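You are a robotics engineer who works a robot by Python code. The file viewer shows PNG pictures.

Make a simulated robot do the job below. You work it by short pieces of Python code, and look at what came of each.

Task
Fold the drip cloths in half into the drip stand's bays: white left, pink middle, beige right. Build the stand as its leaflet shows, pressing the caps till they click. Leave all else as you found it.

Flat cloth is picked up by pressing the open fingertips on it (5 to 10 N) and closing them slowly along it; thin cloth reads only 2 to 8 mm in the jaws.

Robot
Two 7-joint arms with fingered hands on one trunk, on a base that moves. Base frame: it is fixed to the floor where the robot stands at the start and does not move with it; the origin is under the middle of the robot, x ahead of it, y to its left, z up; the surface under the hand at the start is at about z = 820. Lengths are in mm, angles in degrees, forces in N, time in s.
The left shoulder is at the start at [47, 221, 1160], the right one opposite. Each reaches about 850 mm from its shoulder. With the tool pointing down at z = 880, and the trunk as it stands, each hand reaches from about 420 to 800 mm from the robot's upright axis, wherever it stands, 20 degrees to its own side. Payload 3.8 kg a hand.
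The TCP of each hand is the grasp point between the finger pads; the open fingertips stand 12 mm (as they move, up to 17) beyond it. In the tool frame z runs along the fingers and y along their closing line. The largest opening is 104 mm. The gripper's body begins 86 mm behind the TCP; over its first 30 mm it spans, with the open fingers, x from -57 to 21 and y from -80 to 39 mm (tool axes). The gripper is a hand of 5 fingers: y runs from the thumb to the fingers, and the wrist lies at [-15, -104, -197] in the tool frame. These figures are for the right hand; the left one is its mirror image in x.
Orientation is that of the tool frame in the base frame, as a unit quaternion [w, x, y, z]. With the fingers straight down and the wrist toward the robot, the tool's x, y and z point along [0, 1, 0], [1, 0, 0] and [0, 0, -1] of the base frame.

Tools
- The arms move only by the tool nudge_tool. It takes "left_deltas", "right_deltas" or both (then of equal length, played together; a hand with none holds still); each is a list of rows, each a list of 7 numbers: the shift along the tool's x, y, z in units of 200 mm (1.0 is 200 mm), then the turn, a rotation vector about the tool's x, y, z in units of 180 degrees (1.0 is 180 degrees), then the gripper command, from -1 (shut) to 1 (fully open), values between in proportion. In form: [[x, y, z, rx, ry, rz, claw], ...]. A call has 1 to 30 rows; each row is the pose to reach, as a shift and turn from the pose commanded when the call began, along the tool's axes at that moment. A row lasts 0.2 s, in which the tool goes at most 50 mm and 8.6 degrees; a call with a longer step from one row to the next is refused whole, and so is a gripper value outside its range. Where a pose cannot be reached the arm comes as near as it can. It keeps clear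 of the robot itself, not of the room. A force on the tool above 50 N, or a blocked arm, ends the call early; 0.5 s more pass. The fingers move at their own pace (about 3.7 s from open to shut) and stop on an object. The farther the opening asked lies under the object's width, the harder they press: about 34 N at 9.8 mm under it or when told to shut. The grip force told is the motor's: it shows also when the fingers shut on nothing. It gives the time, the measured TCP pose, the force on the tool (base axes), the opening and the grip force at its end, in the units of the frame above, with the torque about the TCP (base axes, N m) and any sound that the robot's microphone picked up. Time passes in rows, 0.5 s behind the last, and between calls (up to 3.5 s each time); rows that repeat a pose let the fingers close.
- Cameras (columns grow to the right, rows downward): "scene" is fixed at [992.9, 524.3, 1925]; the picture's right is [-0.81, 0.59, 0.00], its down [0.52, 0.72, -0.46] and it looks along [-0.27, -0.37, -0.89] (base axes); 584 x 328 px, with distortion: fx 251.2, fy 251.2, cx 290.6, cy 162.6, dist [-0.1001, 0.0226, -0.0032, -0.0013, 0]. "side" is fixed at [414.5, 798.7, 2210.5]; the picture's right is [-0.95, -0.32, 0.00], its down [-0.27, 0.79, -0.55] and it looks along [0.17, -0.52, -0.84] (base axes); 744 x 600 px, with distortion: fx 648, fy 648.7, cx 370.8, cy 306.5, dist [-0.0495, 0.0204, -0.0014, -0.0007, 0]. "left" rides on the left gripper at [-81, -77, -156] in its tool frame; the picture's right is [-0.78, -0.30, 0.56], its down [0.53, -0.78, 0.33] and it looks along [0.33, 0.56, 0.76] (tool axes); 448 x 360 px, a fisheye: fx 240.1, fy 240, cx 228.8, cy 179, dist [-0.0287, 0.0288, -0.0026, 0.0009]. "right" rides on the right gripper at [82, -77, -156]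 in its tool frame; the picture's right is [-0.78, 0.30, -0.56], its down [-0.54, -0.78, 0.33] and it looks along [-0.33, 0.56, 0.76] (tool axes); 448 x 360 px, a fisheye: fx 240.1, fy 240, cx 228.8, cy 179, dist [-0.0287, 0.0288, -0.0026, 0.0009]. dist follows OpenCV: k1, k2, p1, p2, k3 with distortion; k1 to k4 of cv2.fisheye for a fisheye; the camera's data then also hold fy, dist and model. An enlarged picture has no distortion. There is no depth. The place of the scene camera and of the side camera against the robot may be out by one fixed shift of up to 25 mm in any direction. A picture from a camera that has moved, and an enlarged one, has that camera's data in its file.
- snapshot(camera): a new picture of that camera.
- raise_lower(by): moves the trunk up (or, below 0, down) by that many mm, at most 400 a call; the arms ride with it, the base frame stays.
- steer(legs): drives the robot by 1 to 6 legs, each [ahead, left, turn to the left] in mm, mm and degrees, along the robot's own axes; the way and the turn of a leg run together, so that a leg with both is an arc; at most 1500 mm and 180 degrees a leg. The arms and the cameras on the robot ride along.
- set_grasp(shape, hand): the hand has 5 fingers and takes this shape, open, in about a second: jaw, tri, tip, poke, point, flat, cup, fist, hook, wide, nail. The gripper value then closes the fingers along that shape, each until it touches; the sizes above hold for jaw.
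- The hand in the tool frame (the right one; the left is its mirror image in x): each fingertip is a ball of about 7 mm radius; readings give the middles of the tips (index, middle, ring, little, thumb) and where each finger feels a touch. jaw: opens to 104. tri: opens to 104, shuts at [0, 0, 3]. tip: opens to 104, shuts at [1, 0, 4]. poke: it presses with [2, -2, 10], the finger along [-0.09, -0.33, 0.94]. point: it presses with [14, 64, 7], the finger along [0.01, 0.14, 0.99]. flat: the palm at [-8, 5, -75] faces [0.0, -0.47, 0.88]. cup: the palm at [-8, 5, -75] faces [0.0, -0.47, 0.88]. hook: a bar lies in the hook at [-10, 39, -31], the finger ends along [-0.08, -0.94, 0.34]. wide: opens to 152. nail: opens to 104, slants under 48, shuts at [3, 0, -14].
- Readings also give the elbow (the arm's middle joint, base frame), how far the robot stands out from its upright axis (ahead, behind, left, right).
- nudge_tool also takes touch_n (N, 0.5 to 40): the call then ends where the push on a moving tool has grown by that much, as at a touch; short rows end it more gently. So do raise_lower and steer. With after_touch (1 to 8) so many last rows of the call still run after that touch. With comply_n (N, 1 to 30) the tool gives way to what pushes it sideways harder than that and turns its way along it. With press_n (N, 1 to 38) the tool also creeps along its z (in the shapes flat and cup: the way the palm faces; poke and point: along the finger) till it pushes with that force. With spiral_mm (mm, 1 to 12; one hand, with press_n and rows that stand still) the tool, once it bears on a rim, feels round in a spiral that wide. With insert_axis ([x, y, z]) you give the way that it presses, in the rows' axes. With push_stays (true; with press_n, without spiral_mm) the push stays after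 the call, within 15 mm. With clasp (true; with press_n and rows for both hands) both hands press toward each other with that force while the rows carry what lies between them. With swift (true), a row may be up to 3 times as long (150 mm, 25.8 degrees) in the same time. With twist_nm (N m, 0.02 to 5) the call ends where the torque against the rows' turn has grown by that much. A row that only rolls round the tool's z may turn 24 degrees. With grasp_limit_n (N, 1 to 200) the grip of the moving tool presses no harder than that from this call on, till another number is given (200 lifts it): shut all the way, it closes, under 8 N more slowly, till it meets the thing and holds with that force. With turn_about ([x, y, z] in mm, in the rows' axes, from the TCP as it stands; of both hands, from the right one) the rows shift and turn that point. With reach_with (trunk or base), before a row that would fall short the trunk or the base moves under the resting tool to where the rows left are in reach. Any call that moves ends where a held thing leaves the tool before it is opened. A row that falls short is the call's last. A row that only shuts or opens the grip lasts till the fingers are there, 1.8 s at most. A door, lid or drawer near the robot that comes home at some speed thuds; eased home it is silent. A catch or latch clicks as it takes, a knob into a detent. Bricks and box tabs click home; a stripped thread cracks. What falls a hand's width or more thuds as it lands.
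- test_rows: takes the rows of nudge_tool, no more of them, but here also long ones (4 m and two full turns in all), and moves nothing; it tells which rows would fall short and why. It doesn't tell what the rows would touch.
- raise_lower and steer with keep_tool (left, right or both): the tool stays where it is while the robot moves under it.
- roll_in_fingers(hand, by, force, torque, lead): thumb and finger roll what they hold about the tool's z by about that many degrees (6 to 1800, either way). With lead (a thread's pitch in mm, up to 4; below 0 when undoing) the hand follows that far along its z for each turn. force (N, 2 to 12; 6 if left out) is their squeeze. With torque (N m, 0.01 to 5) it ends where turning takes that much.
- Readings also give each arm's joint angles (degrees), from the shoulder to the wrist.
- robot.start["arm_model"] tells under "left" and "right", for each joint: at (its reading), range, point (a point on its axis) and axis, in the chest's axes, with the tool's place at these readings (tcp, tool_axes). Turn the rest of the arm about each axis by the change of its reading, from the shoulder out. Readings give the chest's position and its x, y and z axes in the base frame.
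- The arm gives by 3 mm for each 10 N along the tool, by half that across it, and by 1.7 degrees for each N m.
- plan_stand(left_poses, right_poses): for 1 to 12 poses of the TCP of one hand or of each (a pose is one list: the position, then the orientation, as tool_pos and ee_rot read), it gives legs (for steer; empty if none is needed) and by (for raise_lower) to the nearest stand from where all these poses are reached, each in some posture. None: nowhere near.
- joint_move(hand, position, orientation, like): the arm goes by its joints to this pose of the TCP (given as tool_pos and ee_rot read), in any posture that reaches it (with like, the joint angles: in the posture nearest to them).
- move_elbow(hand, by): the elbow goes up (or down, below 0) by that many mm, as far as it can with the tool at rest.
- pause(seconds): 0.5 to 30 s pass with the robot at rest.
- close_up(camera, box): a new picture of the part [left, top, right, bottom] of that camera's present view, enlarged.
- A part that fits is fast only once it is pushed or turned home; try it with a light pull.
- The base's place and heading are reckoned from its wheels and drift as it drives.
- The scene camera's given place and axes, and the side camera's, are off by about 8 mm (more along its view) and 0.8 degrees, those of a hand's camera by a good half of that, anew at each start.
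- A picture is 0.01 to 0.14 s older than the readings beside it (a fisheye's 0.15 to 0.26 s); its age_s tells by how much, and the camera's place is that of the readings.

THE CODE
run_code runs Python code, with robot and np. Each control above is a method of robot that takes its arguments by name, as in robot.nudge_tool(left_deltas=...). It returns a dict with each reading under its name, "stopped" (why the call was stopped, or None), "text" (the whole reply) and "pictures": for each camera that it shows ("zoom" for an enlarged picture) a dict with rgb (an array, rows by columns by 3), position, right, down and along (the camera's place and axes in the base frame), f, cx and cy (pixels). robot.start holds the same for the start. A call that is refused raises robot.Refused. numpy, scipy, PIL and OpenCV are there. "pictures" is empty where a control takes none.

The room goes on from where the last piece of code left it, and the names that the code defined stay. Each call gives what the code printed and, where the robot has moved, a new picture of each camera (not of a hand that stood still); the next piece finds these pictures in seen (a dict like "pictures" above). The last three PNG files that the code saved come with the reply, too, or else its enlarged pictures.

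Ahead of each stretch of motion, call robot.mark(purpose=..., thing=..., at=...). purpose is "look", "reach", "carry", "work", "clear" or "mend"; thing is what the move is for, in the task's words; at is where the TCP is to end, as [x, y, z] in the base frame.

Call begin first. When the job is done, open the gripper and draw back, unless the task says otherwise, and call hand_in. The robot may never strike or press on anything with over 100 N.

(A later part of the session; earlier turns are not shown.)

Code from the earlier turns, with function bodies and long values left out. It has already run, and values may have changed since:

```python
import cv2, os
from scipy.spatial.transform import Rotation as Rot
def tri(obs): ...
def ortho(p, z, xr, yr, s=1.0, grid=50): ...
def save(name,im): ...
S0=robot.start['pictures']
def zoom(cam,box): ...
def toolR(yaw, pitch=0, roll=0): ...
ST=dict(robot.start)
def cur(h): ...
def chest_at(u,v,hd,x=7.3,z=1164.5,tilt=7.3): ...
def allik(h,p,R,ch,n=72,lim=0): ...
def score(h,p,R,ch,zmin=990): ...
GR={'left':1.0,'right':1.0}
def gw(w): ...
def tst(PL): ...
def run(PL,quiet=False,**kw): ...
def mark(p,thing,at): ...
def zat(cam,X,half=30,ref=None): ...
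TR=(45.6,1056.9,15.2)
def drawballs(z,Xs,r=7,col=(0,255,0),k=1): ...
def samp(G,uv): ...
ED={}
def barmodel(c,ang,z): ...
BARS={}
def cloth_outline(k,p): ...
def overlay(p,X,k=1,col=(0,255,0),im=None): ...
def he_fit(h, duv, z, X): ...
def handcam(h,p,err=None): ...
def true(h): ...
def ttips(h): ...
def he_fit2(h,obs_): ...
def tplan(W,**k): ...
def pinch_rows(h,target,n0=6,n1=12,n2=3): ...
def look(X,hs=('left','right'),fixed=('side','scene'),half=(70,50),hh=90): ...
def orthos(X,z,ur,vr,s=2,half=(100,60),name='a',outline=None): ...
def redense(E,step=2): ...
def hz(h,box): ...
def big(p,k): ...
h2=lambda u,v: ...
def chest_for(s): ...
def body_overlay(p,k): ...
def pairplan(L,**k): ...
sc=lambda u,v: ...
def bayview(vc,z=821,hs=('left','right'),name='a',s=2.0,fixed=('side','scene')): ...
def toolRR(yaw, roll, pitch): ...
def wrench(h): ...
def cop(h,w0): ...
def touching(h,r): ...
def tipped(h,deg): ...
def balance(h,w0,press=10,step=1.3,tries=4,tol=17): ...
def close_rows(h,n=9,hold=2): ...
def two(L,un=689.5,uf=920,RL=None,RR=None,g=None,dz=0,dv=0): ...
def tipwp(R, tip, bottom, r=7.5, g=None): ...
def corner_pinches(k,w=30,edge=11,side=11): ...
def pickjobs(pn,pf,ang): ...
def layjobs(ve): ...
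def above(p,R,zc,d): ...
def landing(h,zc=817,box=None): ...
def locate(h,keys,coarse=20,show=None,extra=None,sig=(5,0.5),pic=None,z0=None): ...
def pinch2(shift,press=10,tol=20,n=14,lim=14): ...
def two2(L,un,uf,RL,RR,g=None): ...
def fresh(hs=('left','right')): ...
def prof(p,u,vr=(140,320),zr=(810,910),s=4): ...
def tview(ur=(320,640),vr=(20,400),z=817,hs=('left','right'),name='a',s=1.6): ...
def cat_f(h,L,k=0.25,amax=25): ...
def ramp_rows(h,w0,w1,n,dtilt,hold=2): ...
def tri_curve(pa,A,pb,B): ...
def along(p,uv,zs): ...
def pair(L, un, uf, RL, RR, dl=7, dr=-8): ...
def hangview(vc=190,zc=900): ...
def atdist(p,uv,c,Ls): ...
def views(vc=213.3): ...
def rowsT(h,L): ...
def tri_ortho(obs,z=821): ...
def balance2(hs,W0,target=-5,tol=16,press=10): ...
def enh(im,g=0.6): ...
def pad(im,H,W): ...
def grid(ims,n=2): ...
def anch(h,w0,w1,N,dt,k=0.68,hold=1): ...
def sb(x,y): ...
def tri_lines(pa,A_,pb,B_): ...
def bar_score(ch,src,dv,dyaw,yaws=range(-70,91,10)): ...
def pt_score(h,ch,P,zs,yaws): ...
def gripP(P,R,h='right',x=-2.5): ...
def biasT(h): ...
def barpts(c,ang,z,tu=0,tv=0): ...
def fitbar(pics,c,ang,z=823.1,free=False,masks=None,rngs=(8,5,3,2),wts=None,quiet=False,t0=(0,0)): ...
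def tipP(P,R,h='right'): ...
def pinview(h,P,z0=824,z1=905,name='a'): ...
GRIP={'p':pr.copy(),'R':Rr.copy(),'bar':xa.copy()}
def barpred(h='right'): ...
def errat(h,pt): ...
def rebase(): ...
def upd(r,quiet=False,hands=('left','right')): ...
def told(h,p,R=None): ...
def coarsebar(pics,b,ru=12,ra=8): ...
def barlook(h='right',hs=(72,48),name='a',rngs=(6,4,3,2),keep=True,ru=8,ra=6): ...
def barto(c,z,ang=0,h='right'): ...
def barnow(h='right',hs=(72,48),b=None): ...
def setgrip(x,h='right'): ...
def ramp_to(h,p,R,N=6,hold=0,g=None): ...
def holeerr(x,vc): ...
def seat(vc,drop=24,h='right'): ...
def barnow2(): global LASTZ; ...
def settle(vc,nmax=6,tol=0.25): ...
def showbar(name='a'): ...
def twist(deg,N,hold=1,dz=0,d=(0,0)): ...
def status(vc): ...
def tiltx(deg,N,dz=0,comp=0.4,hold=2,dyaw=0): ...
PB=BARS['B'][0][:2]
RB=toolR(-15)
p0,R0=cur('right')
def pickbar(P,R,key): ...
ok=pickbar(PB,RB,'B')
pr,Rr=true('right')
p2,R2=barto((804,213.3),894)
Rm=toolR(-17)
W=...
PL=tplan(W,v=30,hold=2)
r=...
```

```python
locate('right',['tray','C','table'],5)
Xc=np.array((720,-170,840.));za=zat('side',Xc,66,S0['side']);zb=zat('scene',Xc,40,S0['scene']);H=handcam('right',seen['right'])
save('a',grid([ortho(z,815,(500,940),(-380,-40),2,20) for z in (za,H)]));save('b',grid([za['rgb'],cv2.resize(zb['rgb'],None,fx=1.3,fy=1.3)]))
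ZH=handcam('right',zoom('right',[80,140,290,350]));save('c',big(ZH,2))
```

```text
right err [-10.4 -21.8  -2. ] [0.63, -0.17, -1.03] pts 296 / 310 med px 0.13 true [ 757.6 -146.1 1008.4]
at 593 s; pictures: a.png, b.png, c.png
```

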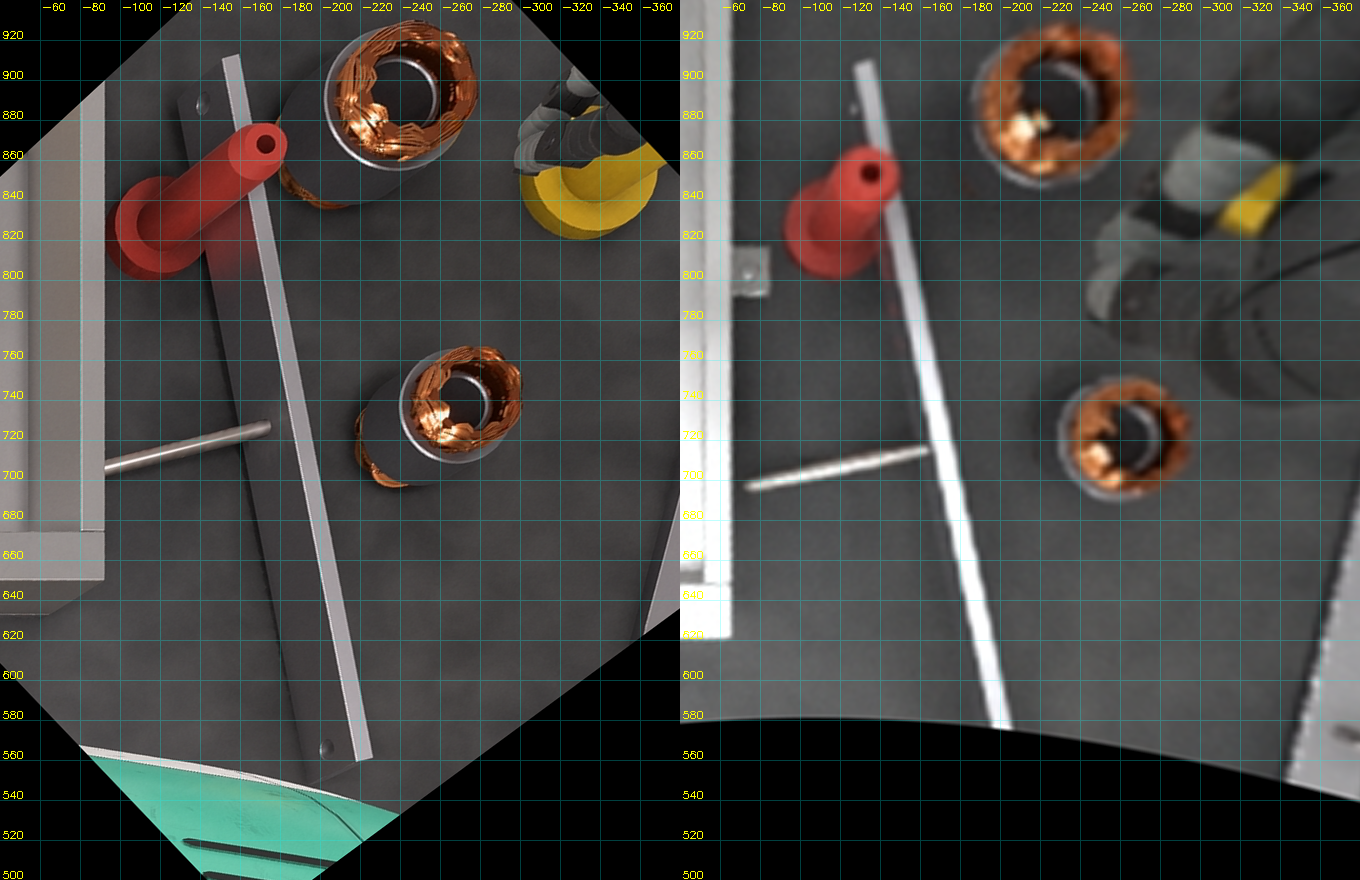

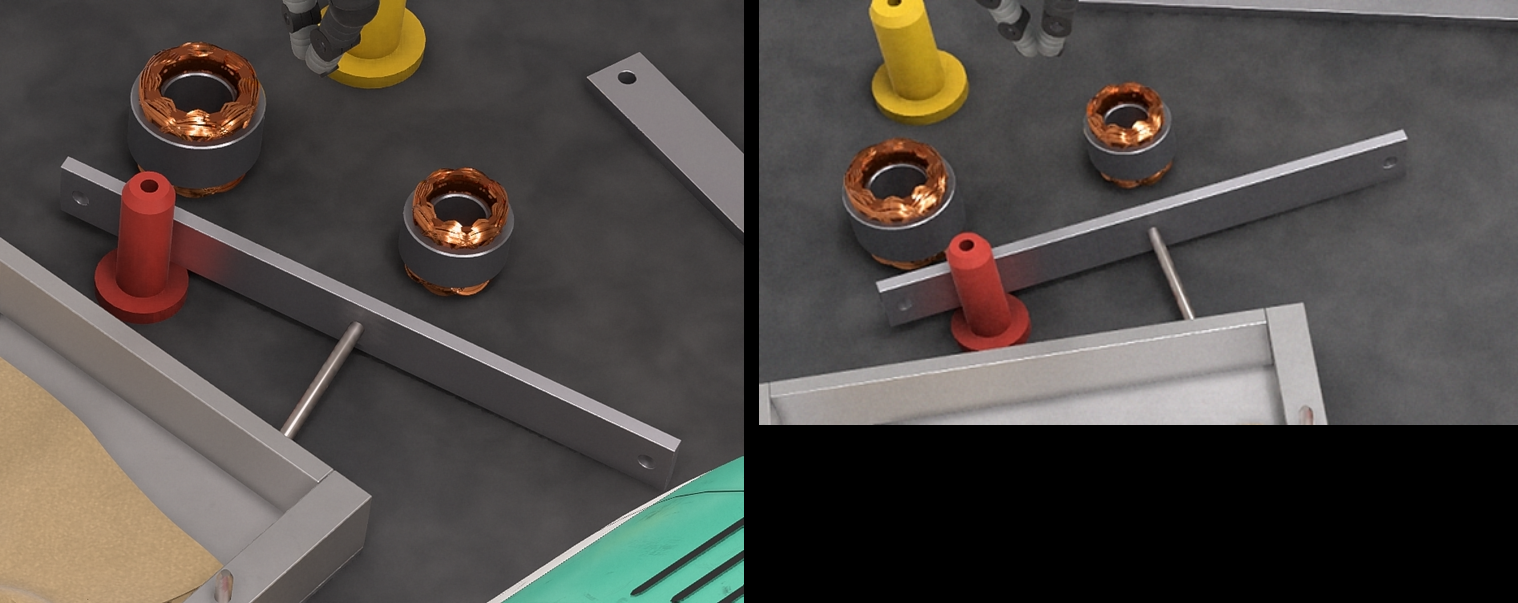

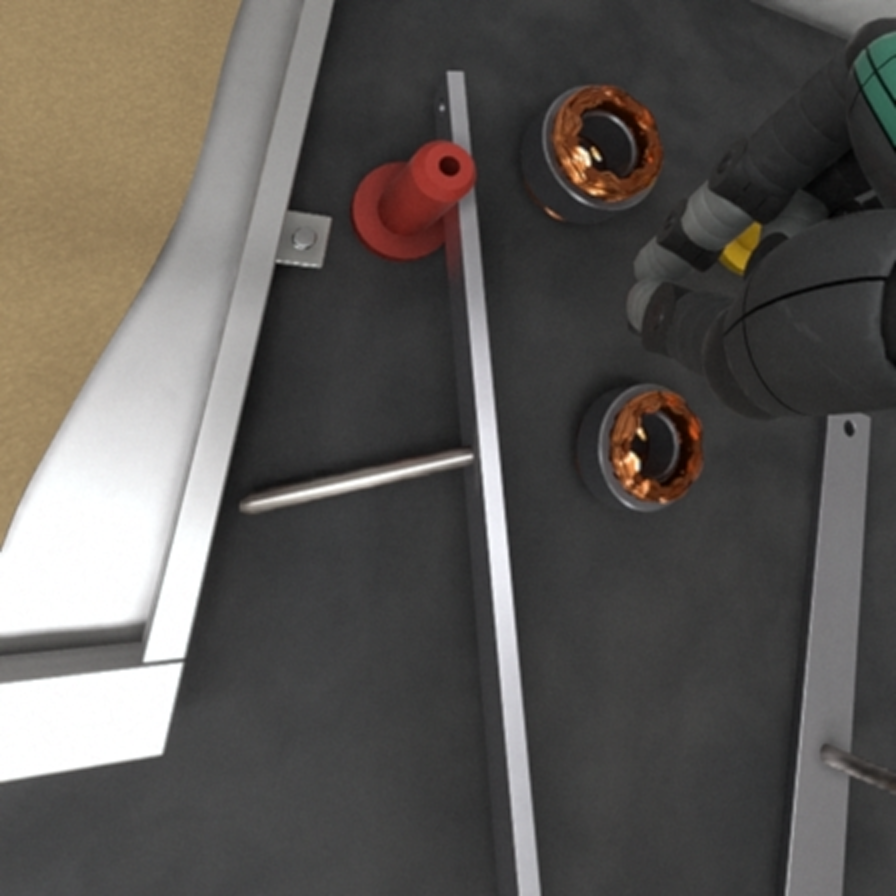

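```python
E1=tri([(za,(66,157)),(zb,((878-759)/1.3,282/1.3))]);E2=tri([(za,(681,440)),(zb,((1403-759)/1.3,130/1.3))]);print(E1,E2)
eb=(E1[0]-E2[0]);ang=np.degrees(np.arctan2(eb[1],eb[0]));cb=(E1[0]+E2[0])/2;print(ang,cb,np.linalg.norm(eb))
mark('mend','bar',(738,-160,843))
r=robot.set_grasp(shape='tri',hand='right');upd(r,True);GR['right']=1.;print(ST['right_fingertips'])
eb/=np.linalg.norm(eb);nb=np.array([-eb[1],eb[0],0])
# cb is the middle of the top edge on the base side; the plate's mid-plane at tip height lies 2 mm to the pin side
Pg=cb+eb*17+nb*2.2;Pg[2]=843.5;Rg=toolR(ang+90,-5);print(Pg)
W={'right':[((750,-160,960),toolR(45),gw(60)),(Pg+[0,0,45],Rg,gw(26))]}
PL=tplan(W,v=25,hold=1);print(len(PL['right']))
if tst(PL):
    r=run(PL);print(ST['right_fingertips']);im=locate('right',['tray','table','C'],5);save('a',im)
    Z=handcam('right',zoom('right',[150,150,300,300]));im=drawballs(Z,ttips('right')[[0,1,4]],k=2);T_=ttips('right')[[0,1,4]]-[0,0,true('right')[0][2]-843.5];overlay(Z,T_,2,(255,0,0),im);overlay(Z,cb+np.outer(np.arange(-60,61,10),eb),2,(0,255,255),im);save('b',im)
```

```text
(array([ 881.3, -119.8,  865.3]), [np.float64(0.15555661788646202), np.float64(0.15555661788653188)]) (array([ 547.2, -196.5,  851.2]), [np.float64(0.4723150665011543), np.float64(0.4723150665010652)])
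12.93612183460011 [ 714.3 -158.1  858.2] 343.1141534871733
[[9.2, 58.2, 2.0], [-8.6, 55.5, 4.5], [-25.5, -7.7, -56.7], [-37.1, -7.8, -62.1], [0.0, -57.6, 2.0]]
[ 730.3 -152.2  843.5]
19
test 19 rows: every row is in reach
t 599.1 stopped None base [203.7 207.2] 5.4
  right [ 740.8 -130.6  890.5] yaw 104.1 z [0.021, -0.096, -0.995] F [-2.   0.8 -1. ] w 24.9 gf 0.0 q [98, 70, -74, 79, 118, -98, -86] el [ 454. -256. 1047.]
[[7.7, 20.1, 4.3], [-8.2, 20.1, 4.3], [-24.9, -6.9, -56.2], [-36.2, -8.2, -62.0], [-0.4, -20.6, 2.6]]
right err [-10.  -21.3  -1.9] [-0.33, -0.11, -1.37] pts 471 / 516 med px 0.2 true [ 730.8 -152.   888.6]
at 599 s; pictures: scene, right, side, a.png, b.png
```

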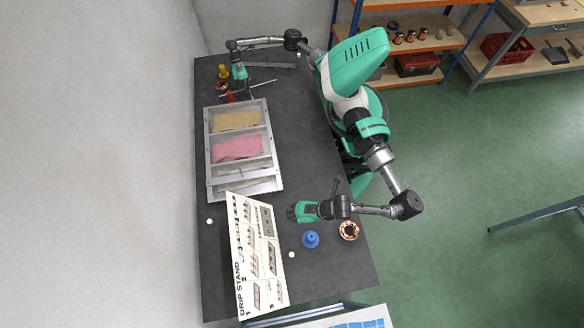

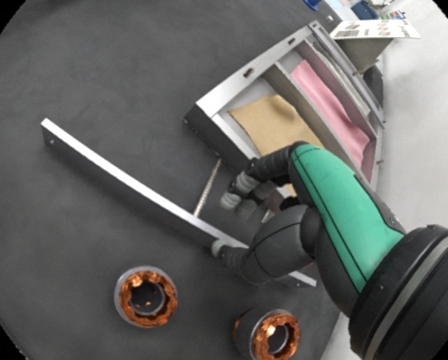

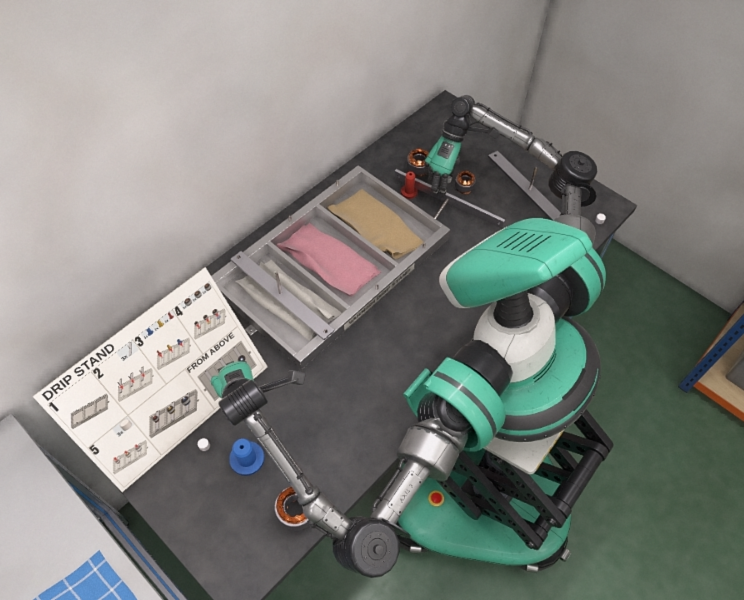

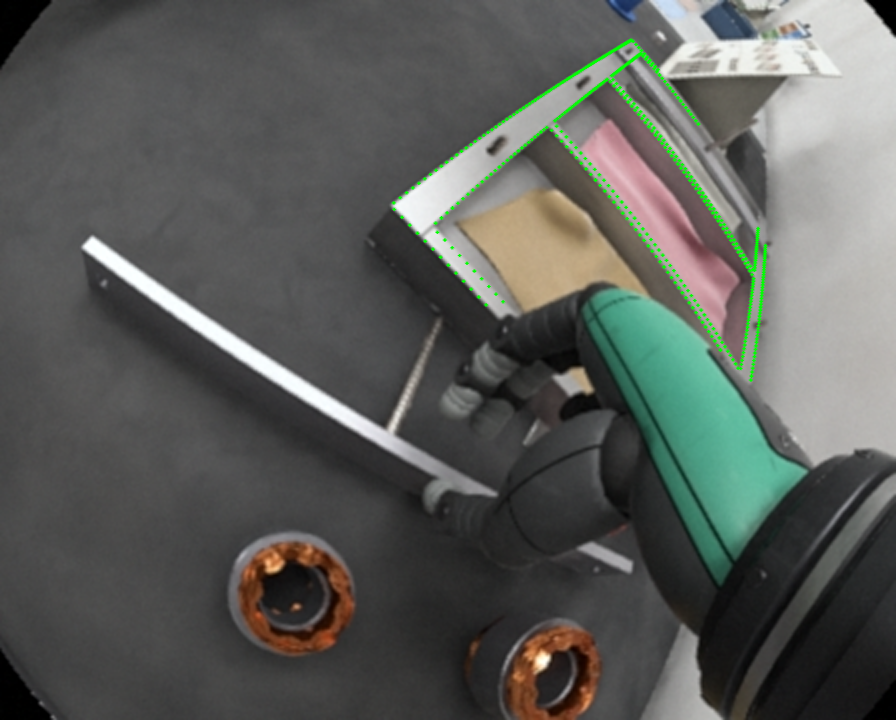

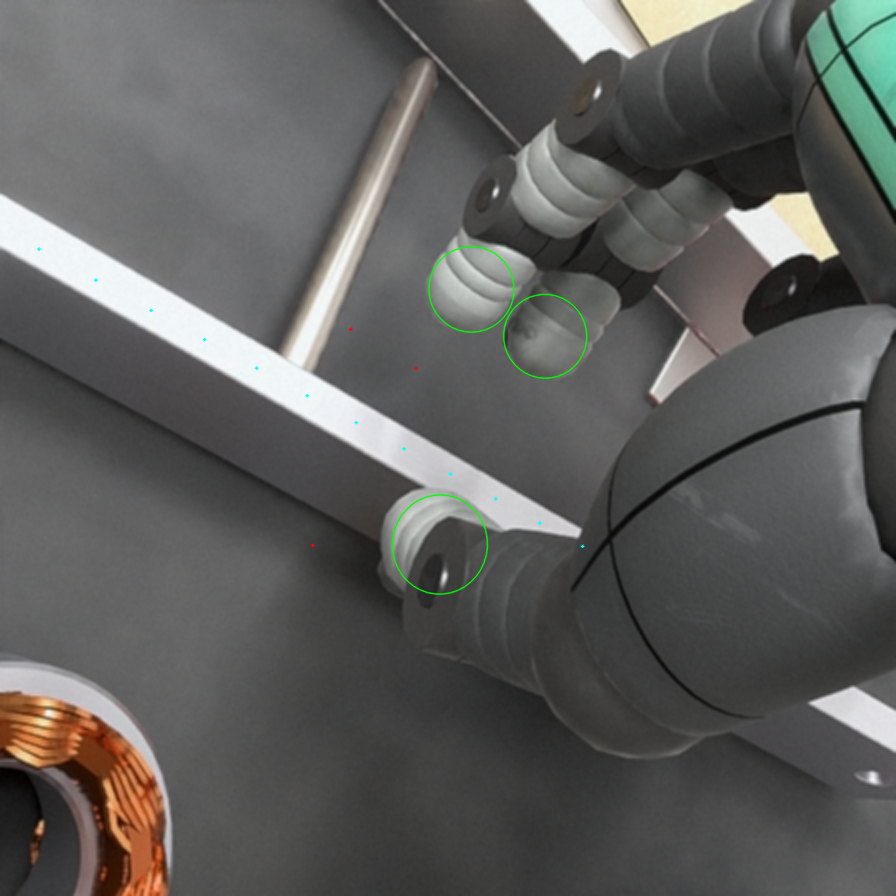

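```python
Pg=cb+eb*22+nb*1.5;Pg[2]=851.5;Rg=toolR(ang+90,-12)
r=run(tplan({'right':[(Pg+[0,3,18],Rg,None),(Pg,Rg,None)]},v=9,hold=1));w0=wrench('right')
p0,R0=cur('right');rows=[(p0,R0,float(g)) for g in np.linspace(gw(22),-1,6)];rows+=[rows[-1]]*3
r=run({'right':rows},grasp_limit_n=28);print(ST['right_fingertips'],wrench('right')-w0)
save('a',big(zoom('right',[150,150,300,300]),2))
```

```text
t 600.5 stopped None base [203.7 207.2] 5.4
  right [ 745.3 -130.7  852.9] yaw 104.2 z [0.05, -0.194, -0.98] F [-1.9  0.8 -0.8] w 24.5 gf 0.1 q [96, 70, -76, 82, 112, -93, -85] el [ 454. -256. 1040.]
t 602.9 stopped None base [203.7 207.2] 5.4
  right [ 745.3 -130.2  853.4] yaw 104.2 z [0.047, -0.192, -0.98] F [-1.5  0.6  0.2] w 10.1 gf 27.7 q [96, 70, -76, 82, 112, -93, -85] el [ 454. -256. 1040.]
  >> right_touch: [[9.4, 6.2, 4.3], [-9.7, 5.9, 1.9], -, -, [1.3, -1.5, 0.2]]
[[8.9, 9.8, 3.3], [-8.9, 9.8, 2.2], [-24.9, -4.3, -66.5], [-37.1, -4.9, -70.6], [1.5, -7.3, 1.1]] [ 0.4 -0.1  1.   0.   0.   0. ]
at 603 s; pictures: scene, right, side, a.png
```

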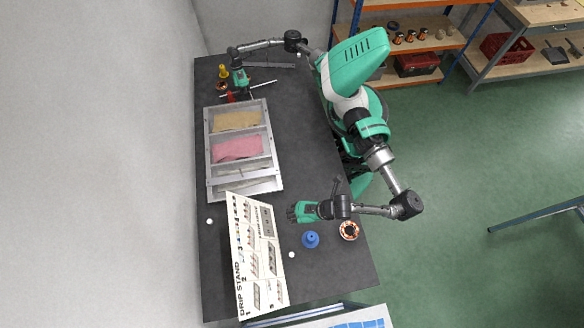

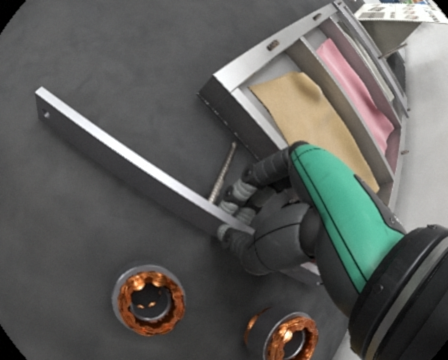

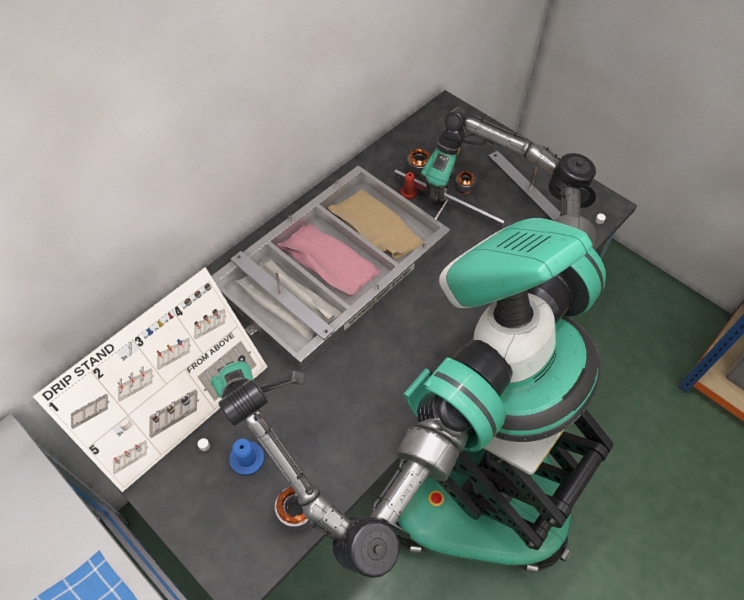

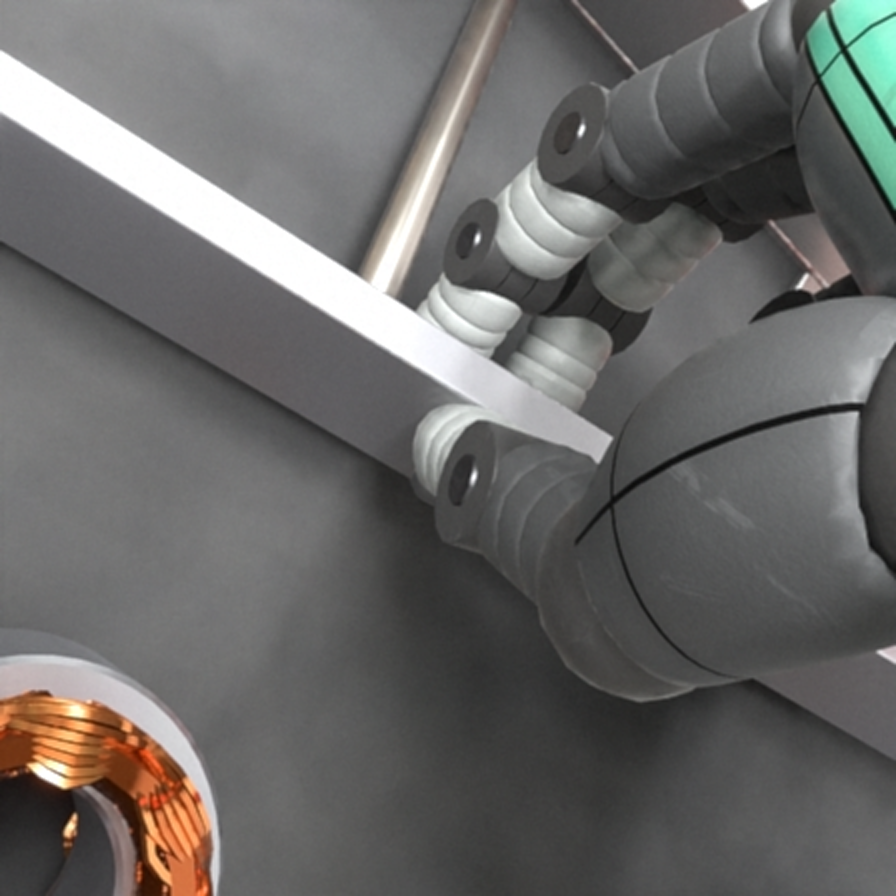

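```python
pr,Rr=true('right')
r=run(tplan({'right':[(pr+[0,0,10]-nb*2,Rr,None),(pr+[0,0,30]-nb*5-eb*10,toolR(ang+90,-6),None)]},v=6,hold=1));print(ST['right_fingertips'],wrench('right')-w0)
Xc=np.array((700,-170,860.));za=zat('side',Xc,66,S0['side']);zb=zat('scene',Xc,40,S0['scene']);save('b',grid([za['rgb'],cv2.resize(zb['rgb'],None,fx=1.3,fy=1.3)]))
```

```text
t 605.0 stopped None base [203.7 207.2] 5.4
  right [ 737.2 -137.6  882.4] yaw 104.1 z [0.02, -0.097, -0.995] F [-1.6  0.4 -4.1] w 9.9 gf 27.9 q [96, 71, -73, 79, 117, -98, -87] el [ 449. -259. 1044.]
  >> right_touch: [[9.8, 6.6, 2.9], [-8.7, 5.2, 1.6], -, -, [1.3, -1.9, 1.7]]
[[8.9, 9.8, 3.3], [-8.9, 9.8, 2.2], [-24.9, -4.3, -66.5], [-37.1, -4.9, -70.6], [1.5, -7.3, 1.1]] [ 0.3 -0.3 -3.3  0.1 -0.  -0. ]
at 605 s; pictures: scene, right, side, b.png
```

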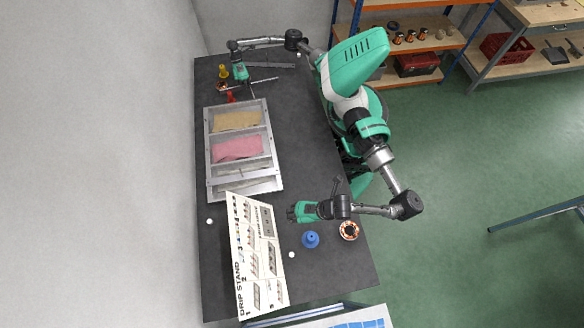

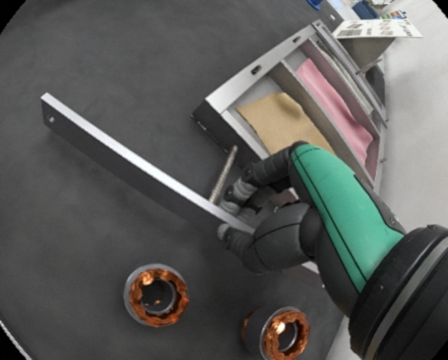

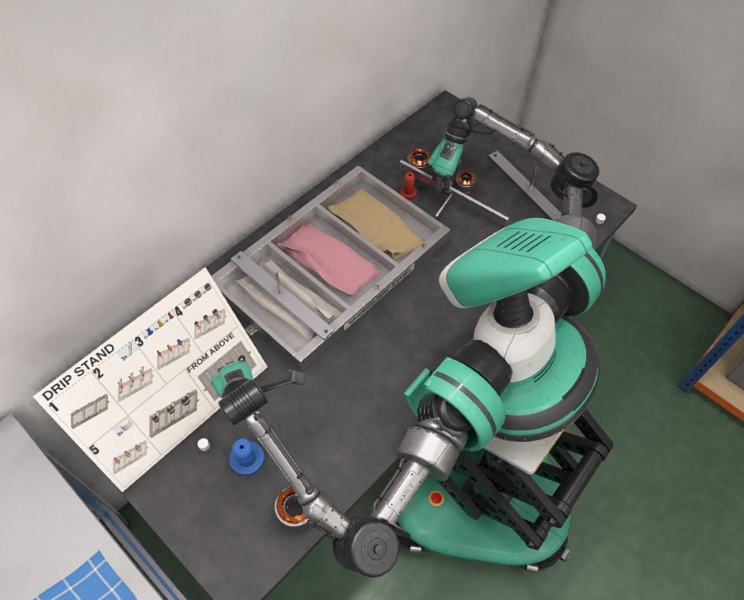

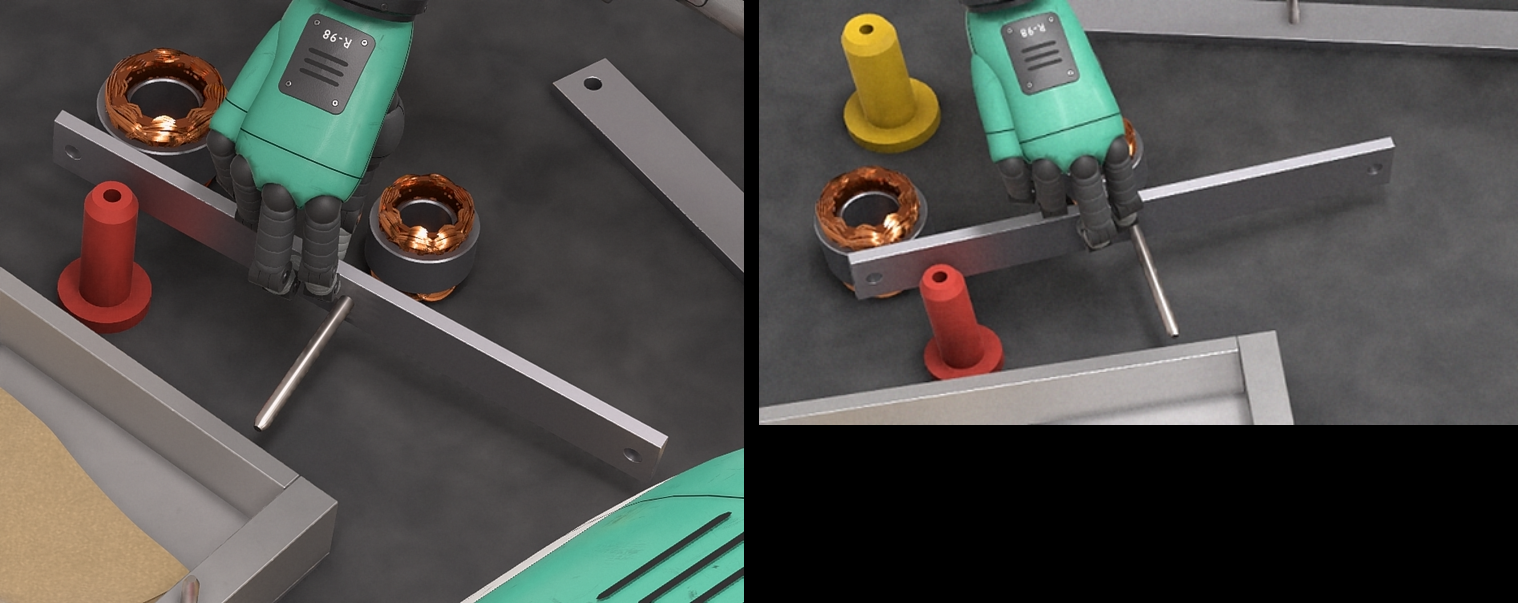

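```python
sb=lambda x,y:((x-759)/1.3,y/1.3)
Hf=tri([(za,(72,152)),(zb,sb(874,278))])[0];Hn=tri([(za,(631,455)),(zb,sb(1374,168))])[0];Pt=tri([(za,(259,429)),(zb,sb(1175,334))])[0];print(Hf,Hn,Pt,np.linalg.norm(Hf-Hn))
ex=(Hf-Hn)/np.linalg.norm(Hf-Hn);cc=(Hf+Hn)/2;ez=Pt-cc;ez-=ex*(ez@ex);print(np.linalg.norm(ez));ez/=np.linalg.norm(ez);Rb=np.stack([ex,np.cross(ez,ex),ez],1);e_=Rot.from_matrix(Rb).as_euler('ZYX',degrees=True);print(cc,e_)
x=fitbar([za,zb],cc[:2],e_[0],cc[2],free=True,rngs=(4,3,2),t0=e_[1:]);setgrip(x);LASTZ=(za,zb);showbar()
def barpose(c,e3):
    b=GRIP['bar'];R0=Rot.from_euler('ZYX',b[[2,4,5]],degrees=True).as_matrix();R1=Rot.from_euler('ZYX',e3,degrees=True).as_matrix();D_=R1@R0.T
    return D_@(GRIP['p']-b[[0,1,3]])+np.array(c,float),D_@GRIP['R']
for tl in (35,42):
    roll=-90+tl;Rx=Rot.from_euler('x',roll,degrees=True).as_matrix();low=min((Rx@np.array(k))[2] for k in([0,18,0],[0,18,-8],[0,-18,0],[0,-18,-8]))
    pF,RF=barpose((510,-120,815-low),(5,0,roll));print(tl,low,pF,RF.round(2),'thumb',pF+RF@np.array([1.5,-7.3,1.1]),'wrist',pF+RF@np.array([-15,-104,-197]),'cam',pF+RF@np.array([82,-77,-156]),'thenar',pF+RF@np.array([0,-68,-90]),pF+RF@np.array([0,-45,-45]))
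    tst(tplan({'right':[((600,-180,885),None,None),(pF,RF,None)]}))
```

```text
[ 862.9 -128.3  879.7] [ 549.3 -186.6  851.9] [691.2 -75.6 850.8] 320.1125121391464
84.5690549799471
[ 706.1 -157.5  865.8] [  10.5   -5.  -100.2]
bar [706.51, -158.64, 10.5, 864.61, -4.97, -100.05] n [97, 107] med 0.15
35 -19.33334828801022 [ 532.4 -130.9  841.5] [[-1.  -0.1 -0.1]
 [-0.2  0.8  0.6]
 [ 0.   0.6 -0.8]] thumb [ 531.7 -136.1  836.1] wrist [ 586.9 -329.5  927.7] cam [ 482.6 -300.8  916.6] thenar [ 552.9 -238.6  868.2] [ 544.  -193.2  847.9]
test 11 rows: every row is in reach
42 -18.729651709463962 [ 532.5 -131.7  839.3] [[-1.  -0.1 -0.1]
 [-0.2  0.7  0.7]
 [ 0.   0.7 -0.7]] thumb [ 531.7 -136.1  833.3] wrist [ 587.7 -339.3  900.2] cam [ 483.4 -309.5  893.7] thenar [ 553.2 -241.8  852.5] [ 544.  -194.2  837.9]
test 12 rows: every row is in reach
at 605 s; pictures: scene, side, a.png
```

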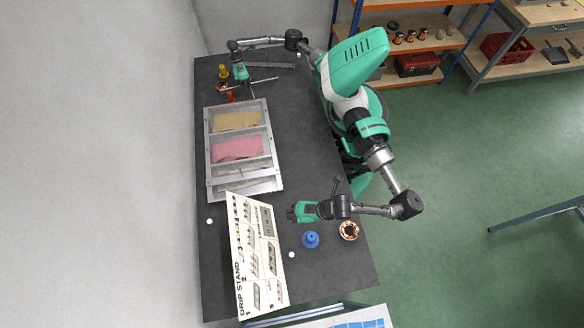

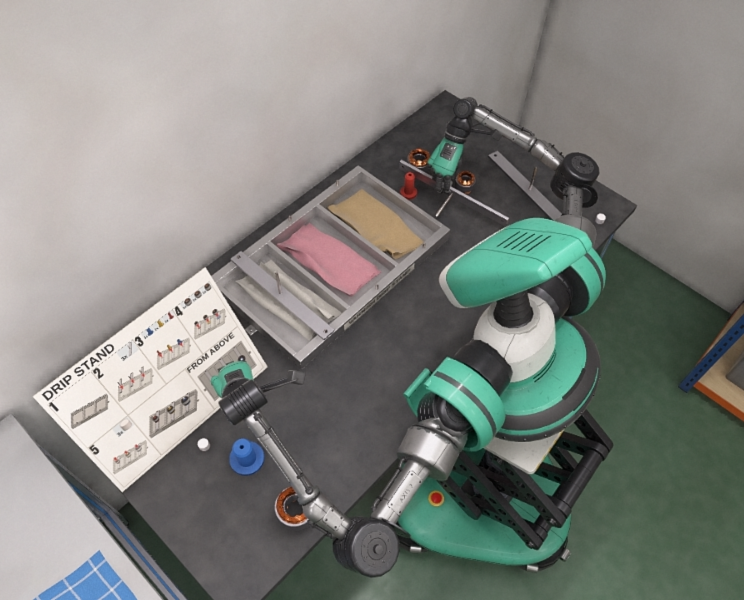

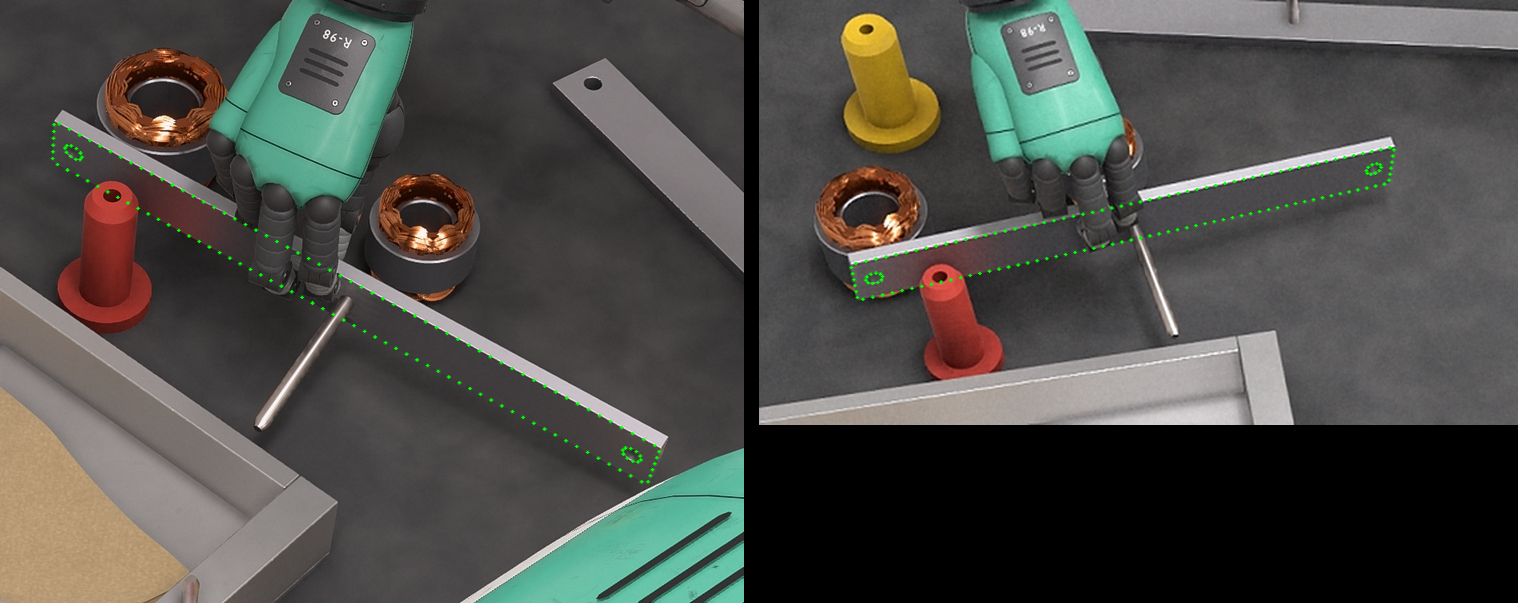

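```python
pF,RF=barpose((500,-62,834.8),(-14,0,-54))
print(pF,'wrist',pF+RF@np.array([-15,-104,-197]),'cam',pF+RF@np.array([82,-77,-156]))
Q,E,m_,D_=allik('right',pF,RF,chest_at(200,197,4.3,*TR));k=(E[:,2]>980);print(Q[k][m_[k].argmax()].round(),E[k][m_[k].argmax()].round(),m_[k].max())
W={'right':[(*barpose((610,-178,868),(9,0,-96)),None),(*barpose((540,-140,868),(0,0,-82)),None),(*barpose((503,-75,860),(-12,0,-62)),None),(pF+[0,0,8],RF,None)]}
PL=tplan(W,v=18,w=5,hold=0);print(len(PL['right']))
if tst(PL):
    r=run(PL);w0=wrench('right')
    b=barpred();Xc=b[[0,1,3]];za=zat('side',Xc,80,S0['side']);zb=zat('scene',Xc,50,S0['scene']);x=fitbar([za,zb],b[:2],b[2],b[3],free=True,rngs=(12,8,5,3,2),t0=b[4:]);print(b);setgrip(x);LASTZ=(za,zb);showbar()
```

```text
[517.6 -79.7 841.7] wrist [ 504.1 -286.7  924.4] cam [ 414.9 -225.4  913.9]
[ 30. 123. -64. 121.  16.  72.  41.] [ 297. -278. 1181.] 23.369830056154342
18
test 18 rows: every row is in reach
t 609.0 stopped None base [203.7 207.2] 5.4
  right [525.3 -64.3 851.1] yaw 81.1 z [0.053, 0.646, -0.762] F [-2.5 -0.8 -1.8] w 9.1 gf 27.8 q [100, 119, -108, 120, 163, -72, -106] el [ 211. -283. 1053.]
  >> right_touch: [[8.1, 4.5, 2.5], [-10.8, 4.5, 1.6], -, -, [0.3, -2.8, 1.4]]
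bar [502.34, -58.24, -13.09, 848.53, 1.8, -54.78] n [66, 139] med 0.29
[499.2 -62.8 -13.8 842.2  -0.1 -54.2]
at 609 s; pictures: scene, right, side, a.png
```

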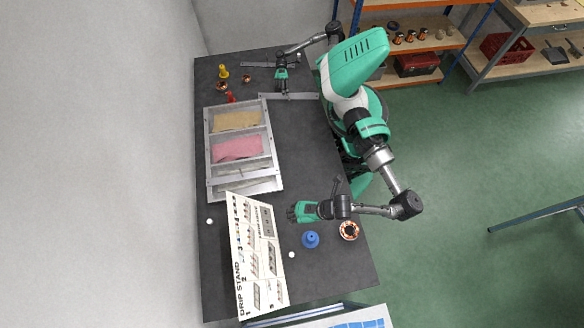

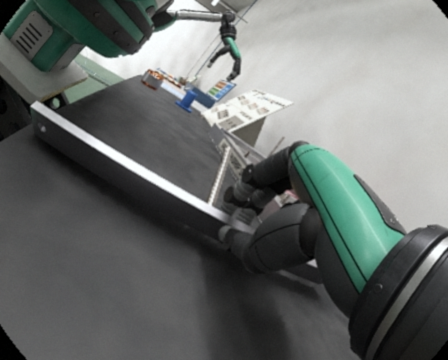

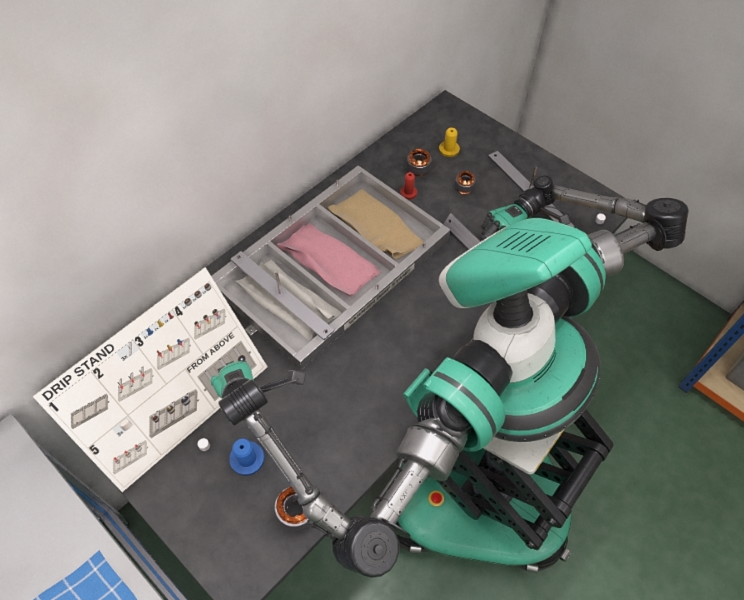

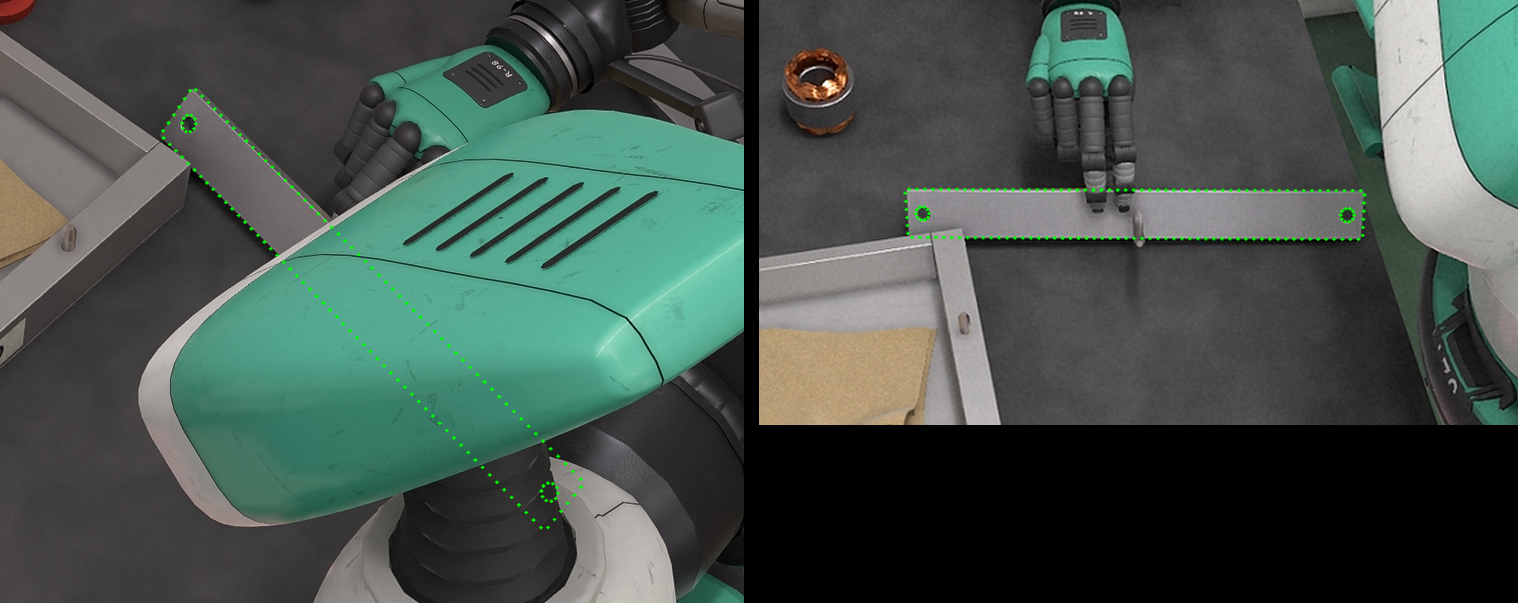

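```python
p0,R0=cur('right');r=run({'right':[(p0+[0,0,-d],R0,-1.) for d in (3,6,9,12,15,18)]},touch_n=3);print(wrench('right')-w0,true('right')[0])
p0,R0=cur('right');y=R0[:,1].copy();y[2]=0;y/=np.linalg.norm(y)
rows=[(p0,R0,gw(w_)) for w_ in (8,12,16,20,22,22)]
r=run({'right':rows},quiet=True);print(r['stopped'],ST['right_grip_width'],np.round(ttips('right')[[0,1,4]],1).tolist())
za=zat('scene',np.array((500,-62,840.)),30,S0['scene']);save('a',grid([cv2.resize(za['rgb'],None,fx=1.4,fy=1.4),big(zoom('right',[150,150,300,300]),1)]))
```

```text
t 610.3 stopped stopped in row 4 (right hand): the force on the tool changed by as much as was asked; the commanded pose now lies on the row's line, as far along as the tool got base [203.7 207.2] 5.4
  right [525.6 -65.3 845.4] yaw 81.1 z [0.051, 0.644, -0.764] F [ 0.4 -0.1 -1.3] w 9.3 gf 27.7 q [104, 119, -112, 119, 161, -73, -104] el [ 209. -283. 1043.]
  >> right_touch: [[8.3, 5.0, 1.7], [-8.6, 6.2, 2.6], -, -, [-0.4, -3.4, 1.0]]
[2.8 0.8 0.5 0.1 0.2 0.4] [517.1 -81.5 843.5]
None 22.6 [[510.5, -66.0, 849.3], [529.0, -69.2, 849.6], [514.8, -93.8, 827.8]]
at 612 s; pictures: scene, right, side, a.png
```

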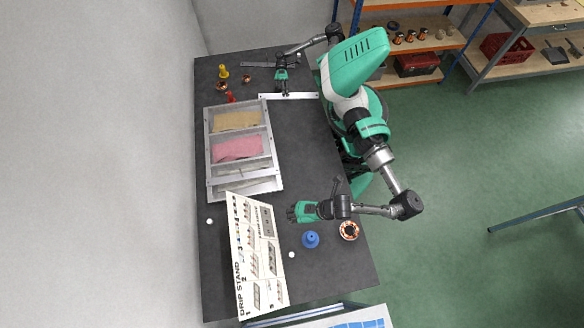

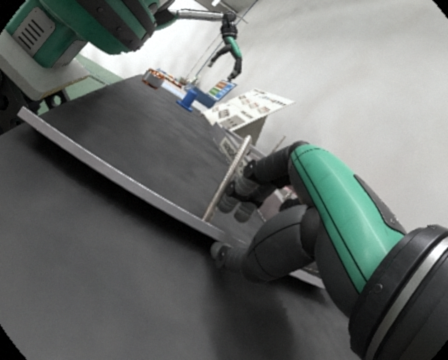

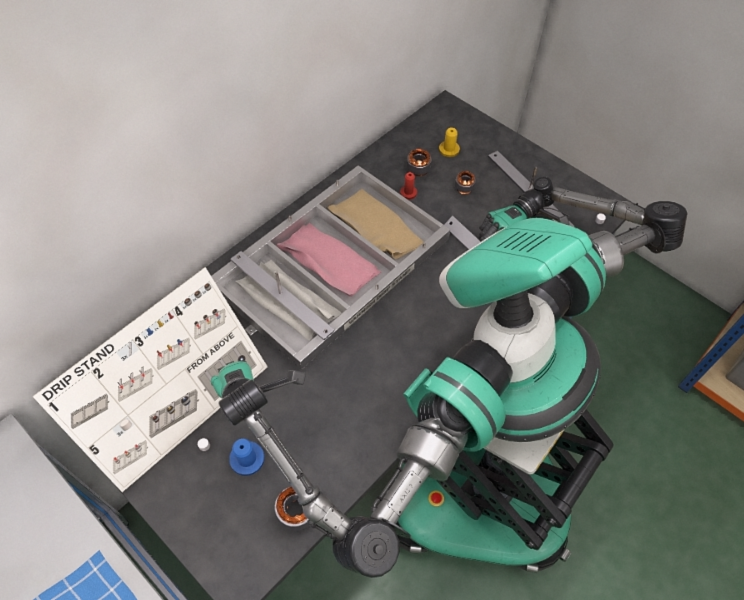

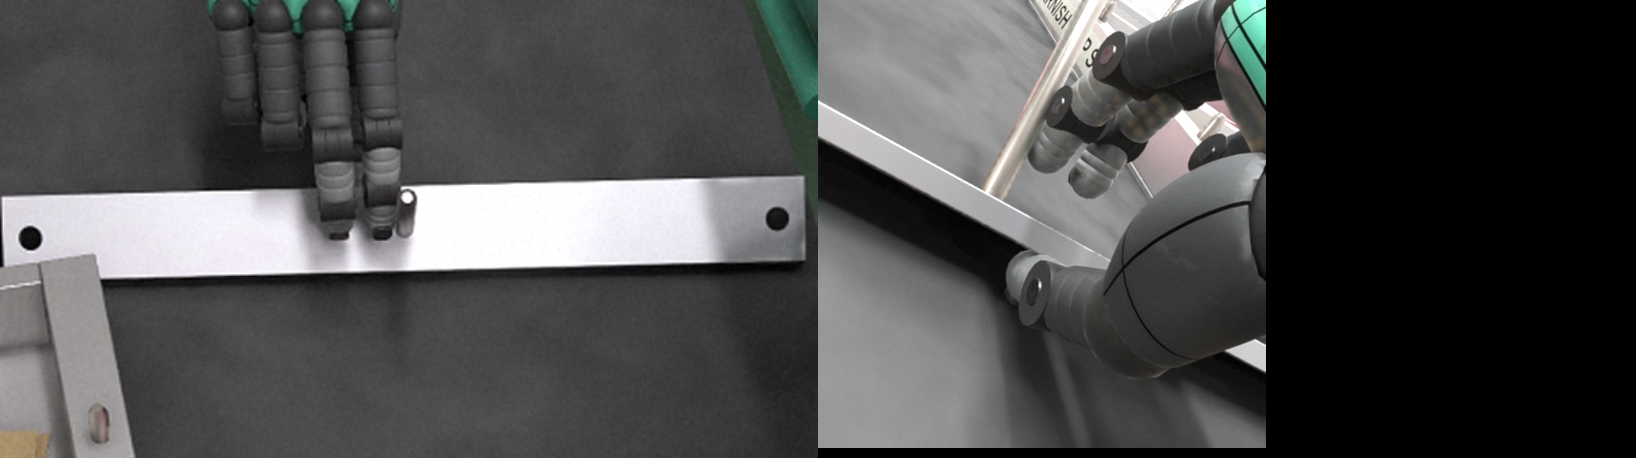

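```python
ch=chest_at(200,197,4.3,*TR)
for h,ys in(('right',(40,50,60,70,80)),('left',(-20,-35,-50,-65))):
    print(h,[(y,[round(score(h,(497,-88,z),toolR(y),ch,970)) for z in (883,960)],round(score(h,(804,213,960),toolR(y+12),ch,970))) for y in ys])
pr,Rr=true('right');y=Rr[:,1].copy();y[2]=0;y/=np.linalg.norm(y);ux=np.array([y[1],-y[0],0])
W={'right':[(pr+ux*6-y*3,Rr,None),(pr+ux*13-y*11+[0,0,-1],Rr,None),(pr+ux*17-y*20+[0,0,2],Rr,None),(pr+ux*20-y*24+[0,0,25],toolR(80,36,-3),None),((535,-108,920),toolR(74,18),None),((510,-98,950),toolR(62,0),None)]}
PL=tplan({'right':W['right'][:3]},v=5);r=run(PL,quiet=True)
PL=tplan({'right':W['right'][3:]},v=25)
if tst(PL):
    r=run(PL)
    za=zat('scene',np.array((500,-82,840.)),36,S0['scene']);save('a',cv2.resize(za['rgb'],None,fx=1.6,fy=1.6))
```

```text
right [(40, [-23, -21], 48), (50, [-21, -19], 48), (60, [-20, 1], 47), (70, [-18, 3], 43), (80, [3, 7], 35)]
left [(-20, [-5, -6], 42), (-35, [-4, 1], 47), (-50, [3, 5], 49), (-65, [7, 8], 48)]
test 8 rows: every row is in reach
t 615.4 stopped None base [203.7 207.2] 5.4
  right [519.  -81.8 951.9] yaw 63.1 z [0.002, -0.0, -1.0] F [ 2.5  1.  -1.1] w 23.6 gf 0.1 q [95, 128, -62, 140, 135, -71, -46] el [ 170. -264. 1094.]
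at 615 s; pictures: scene, right, side, a.png
```

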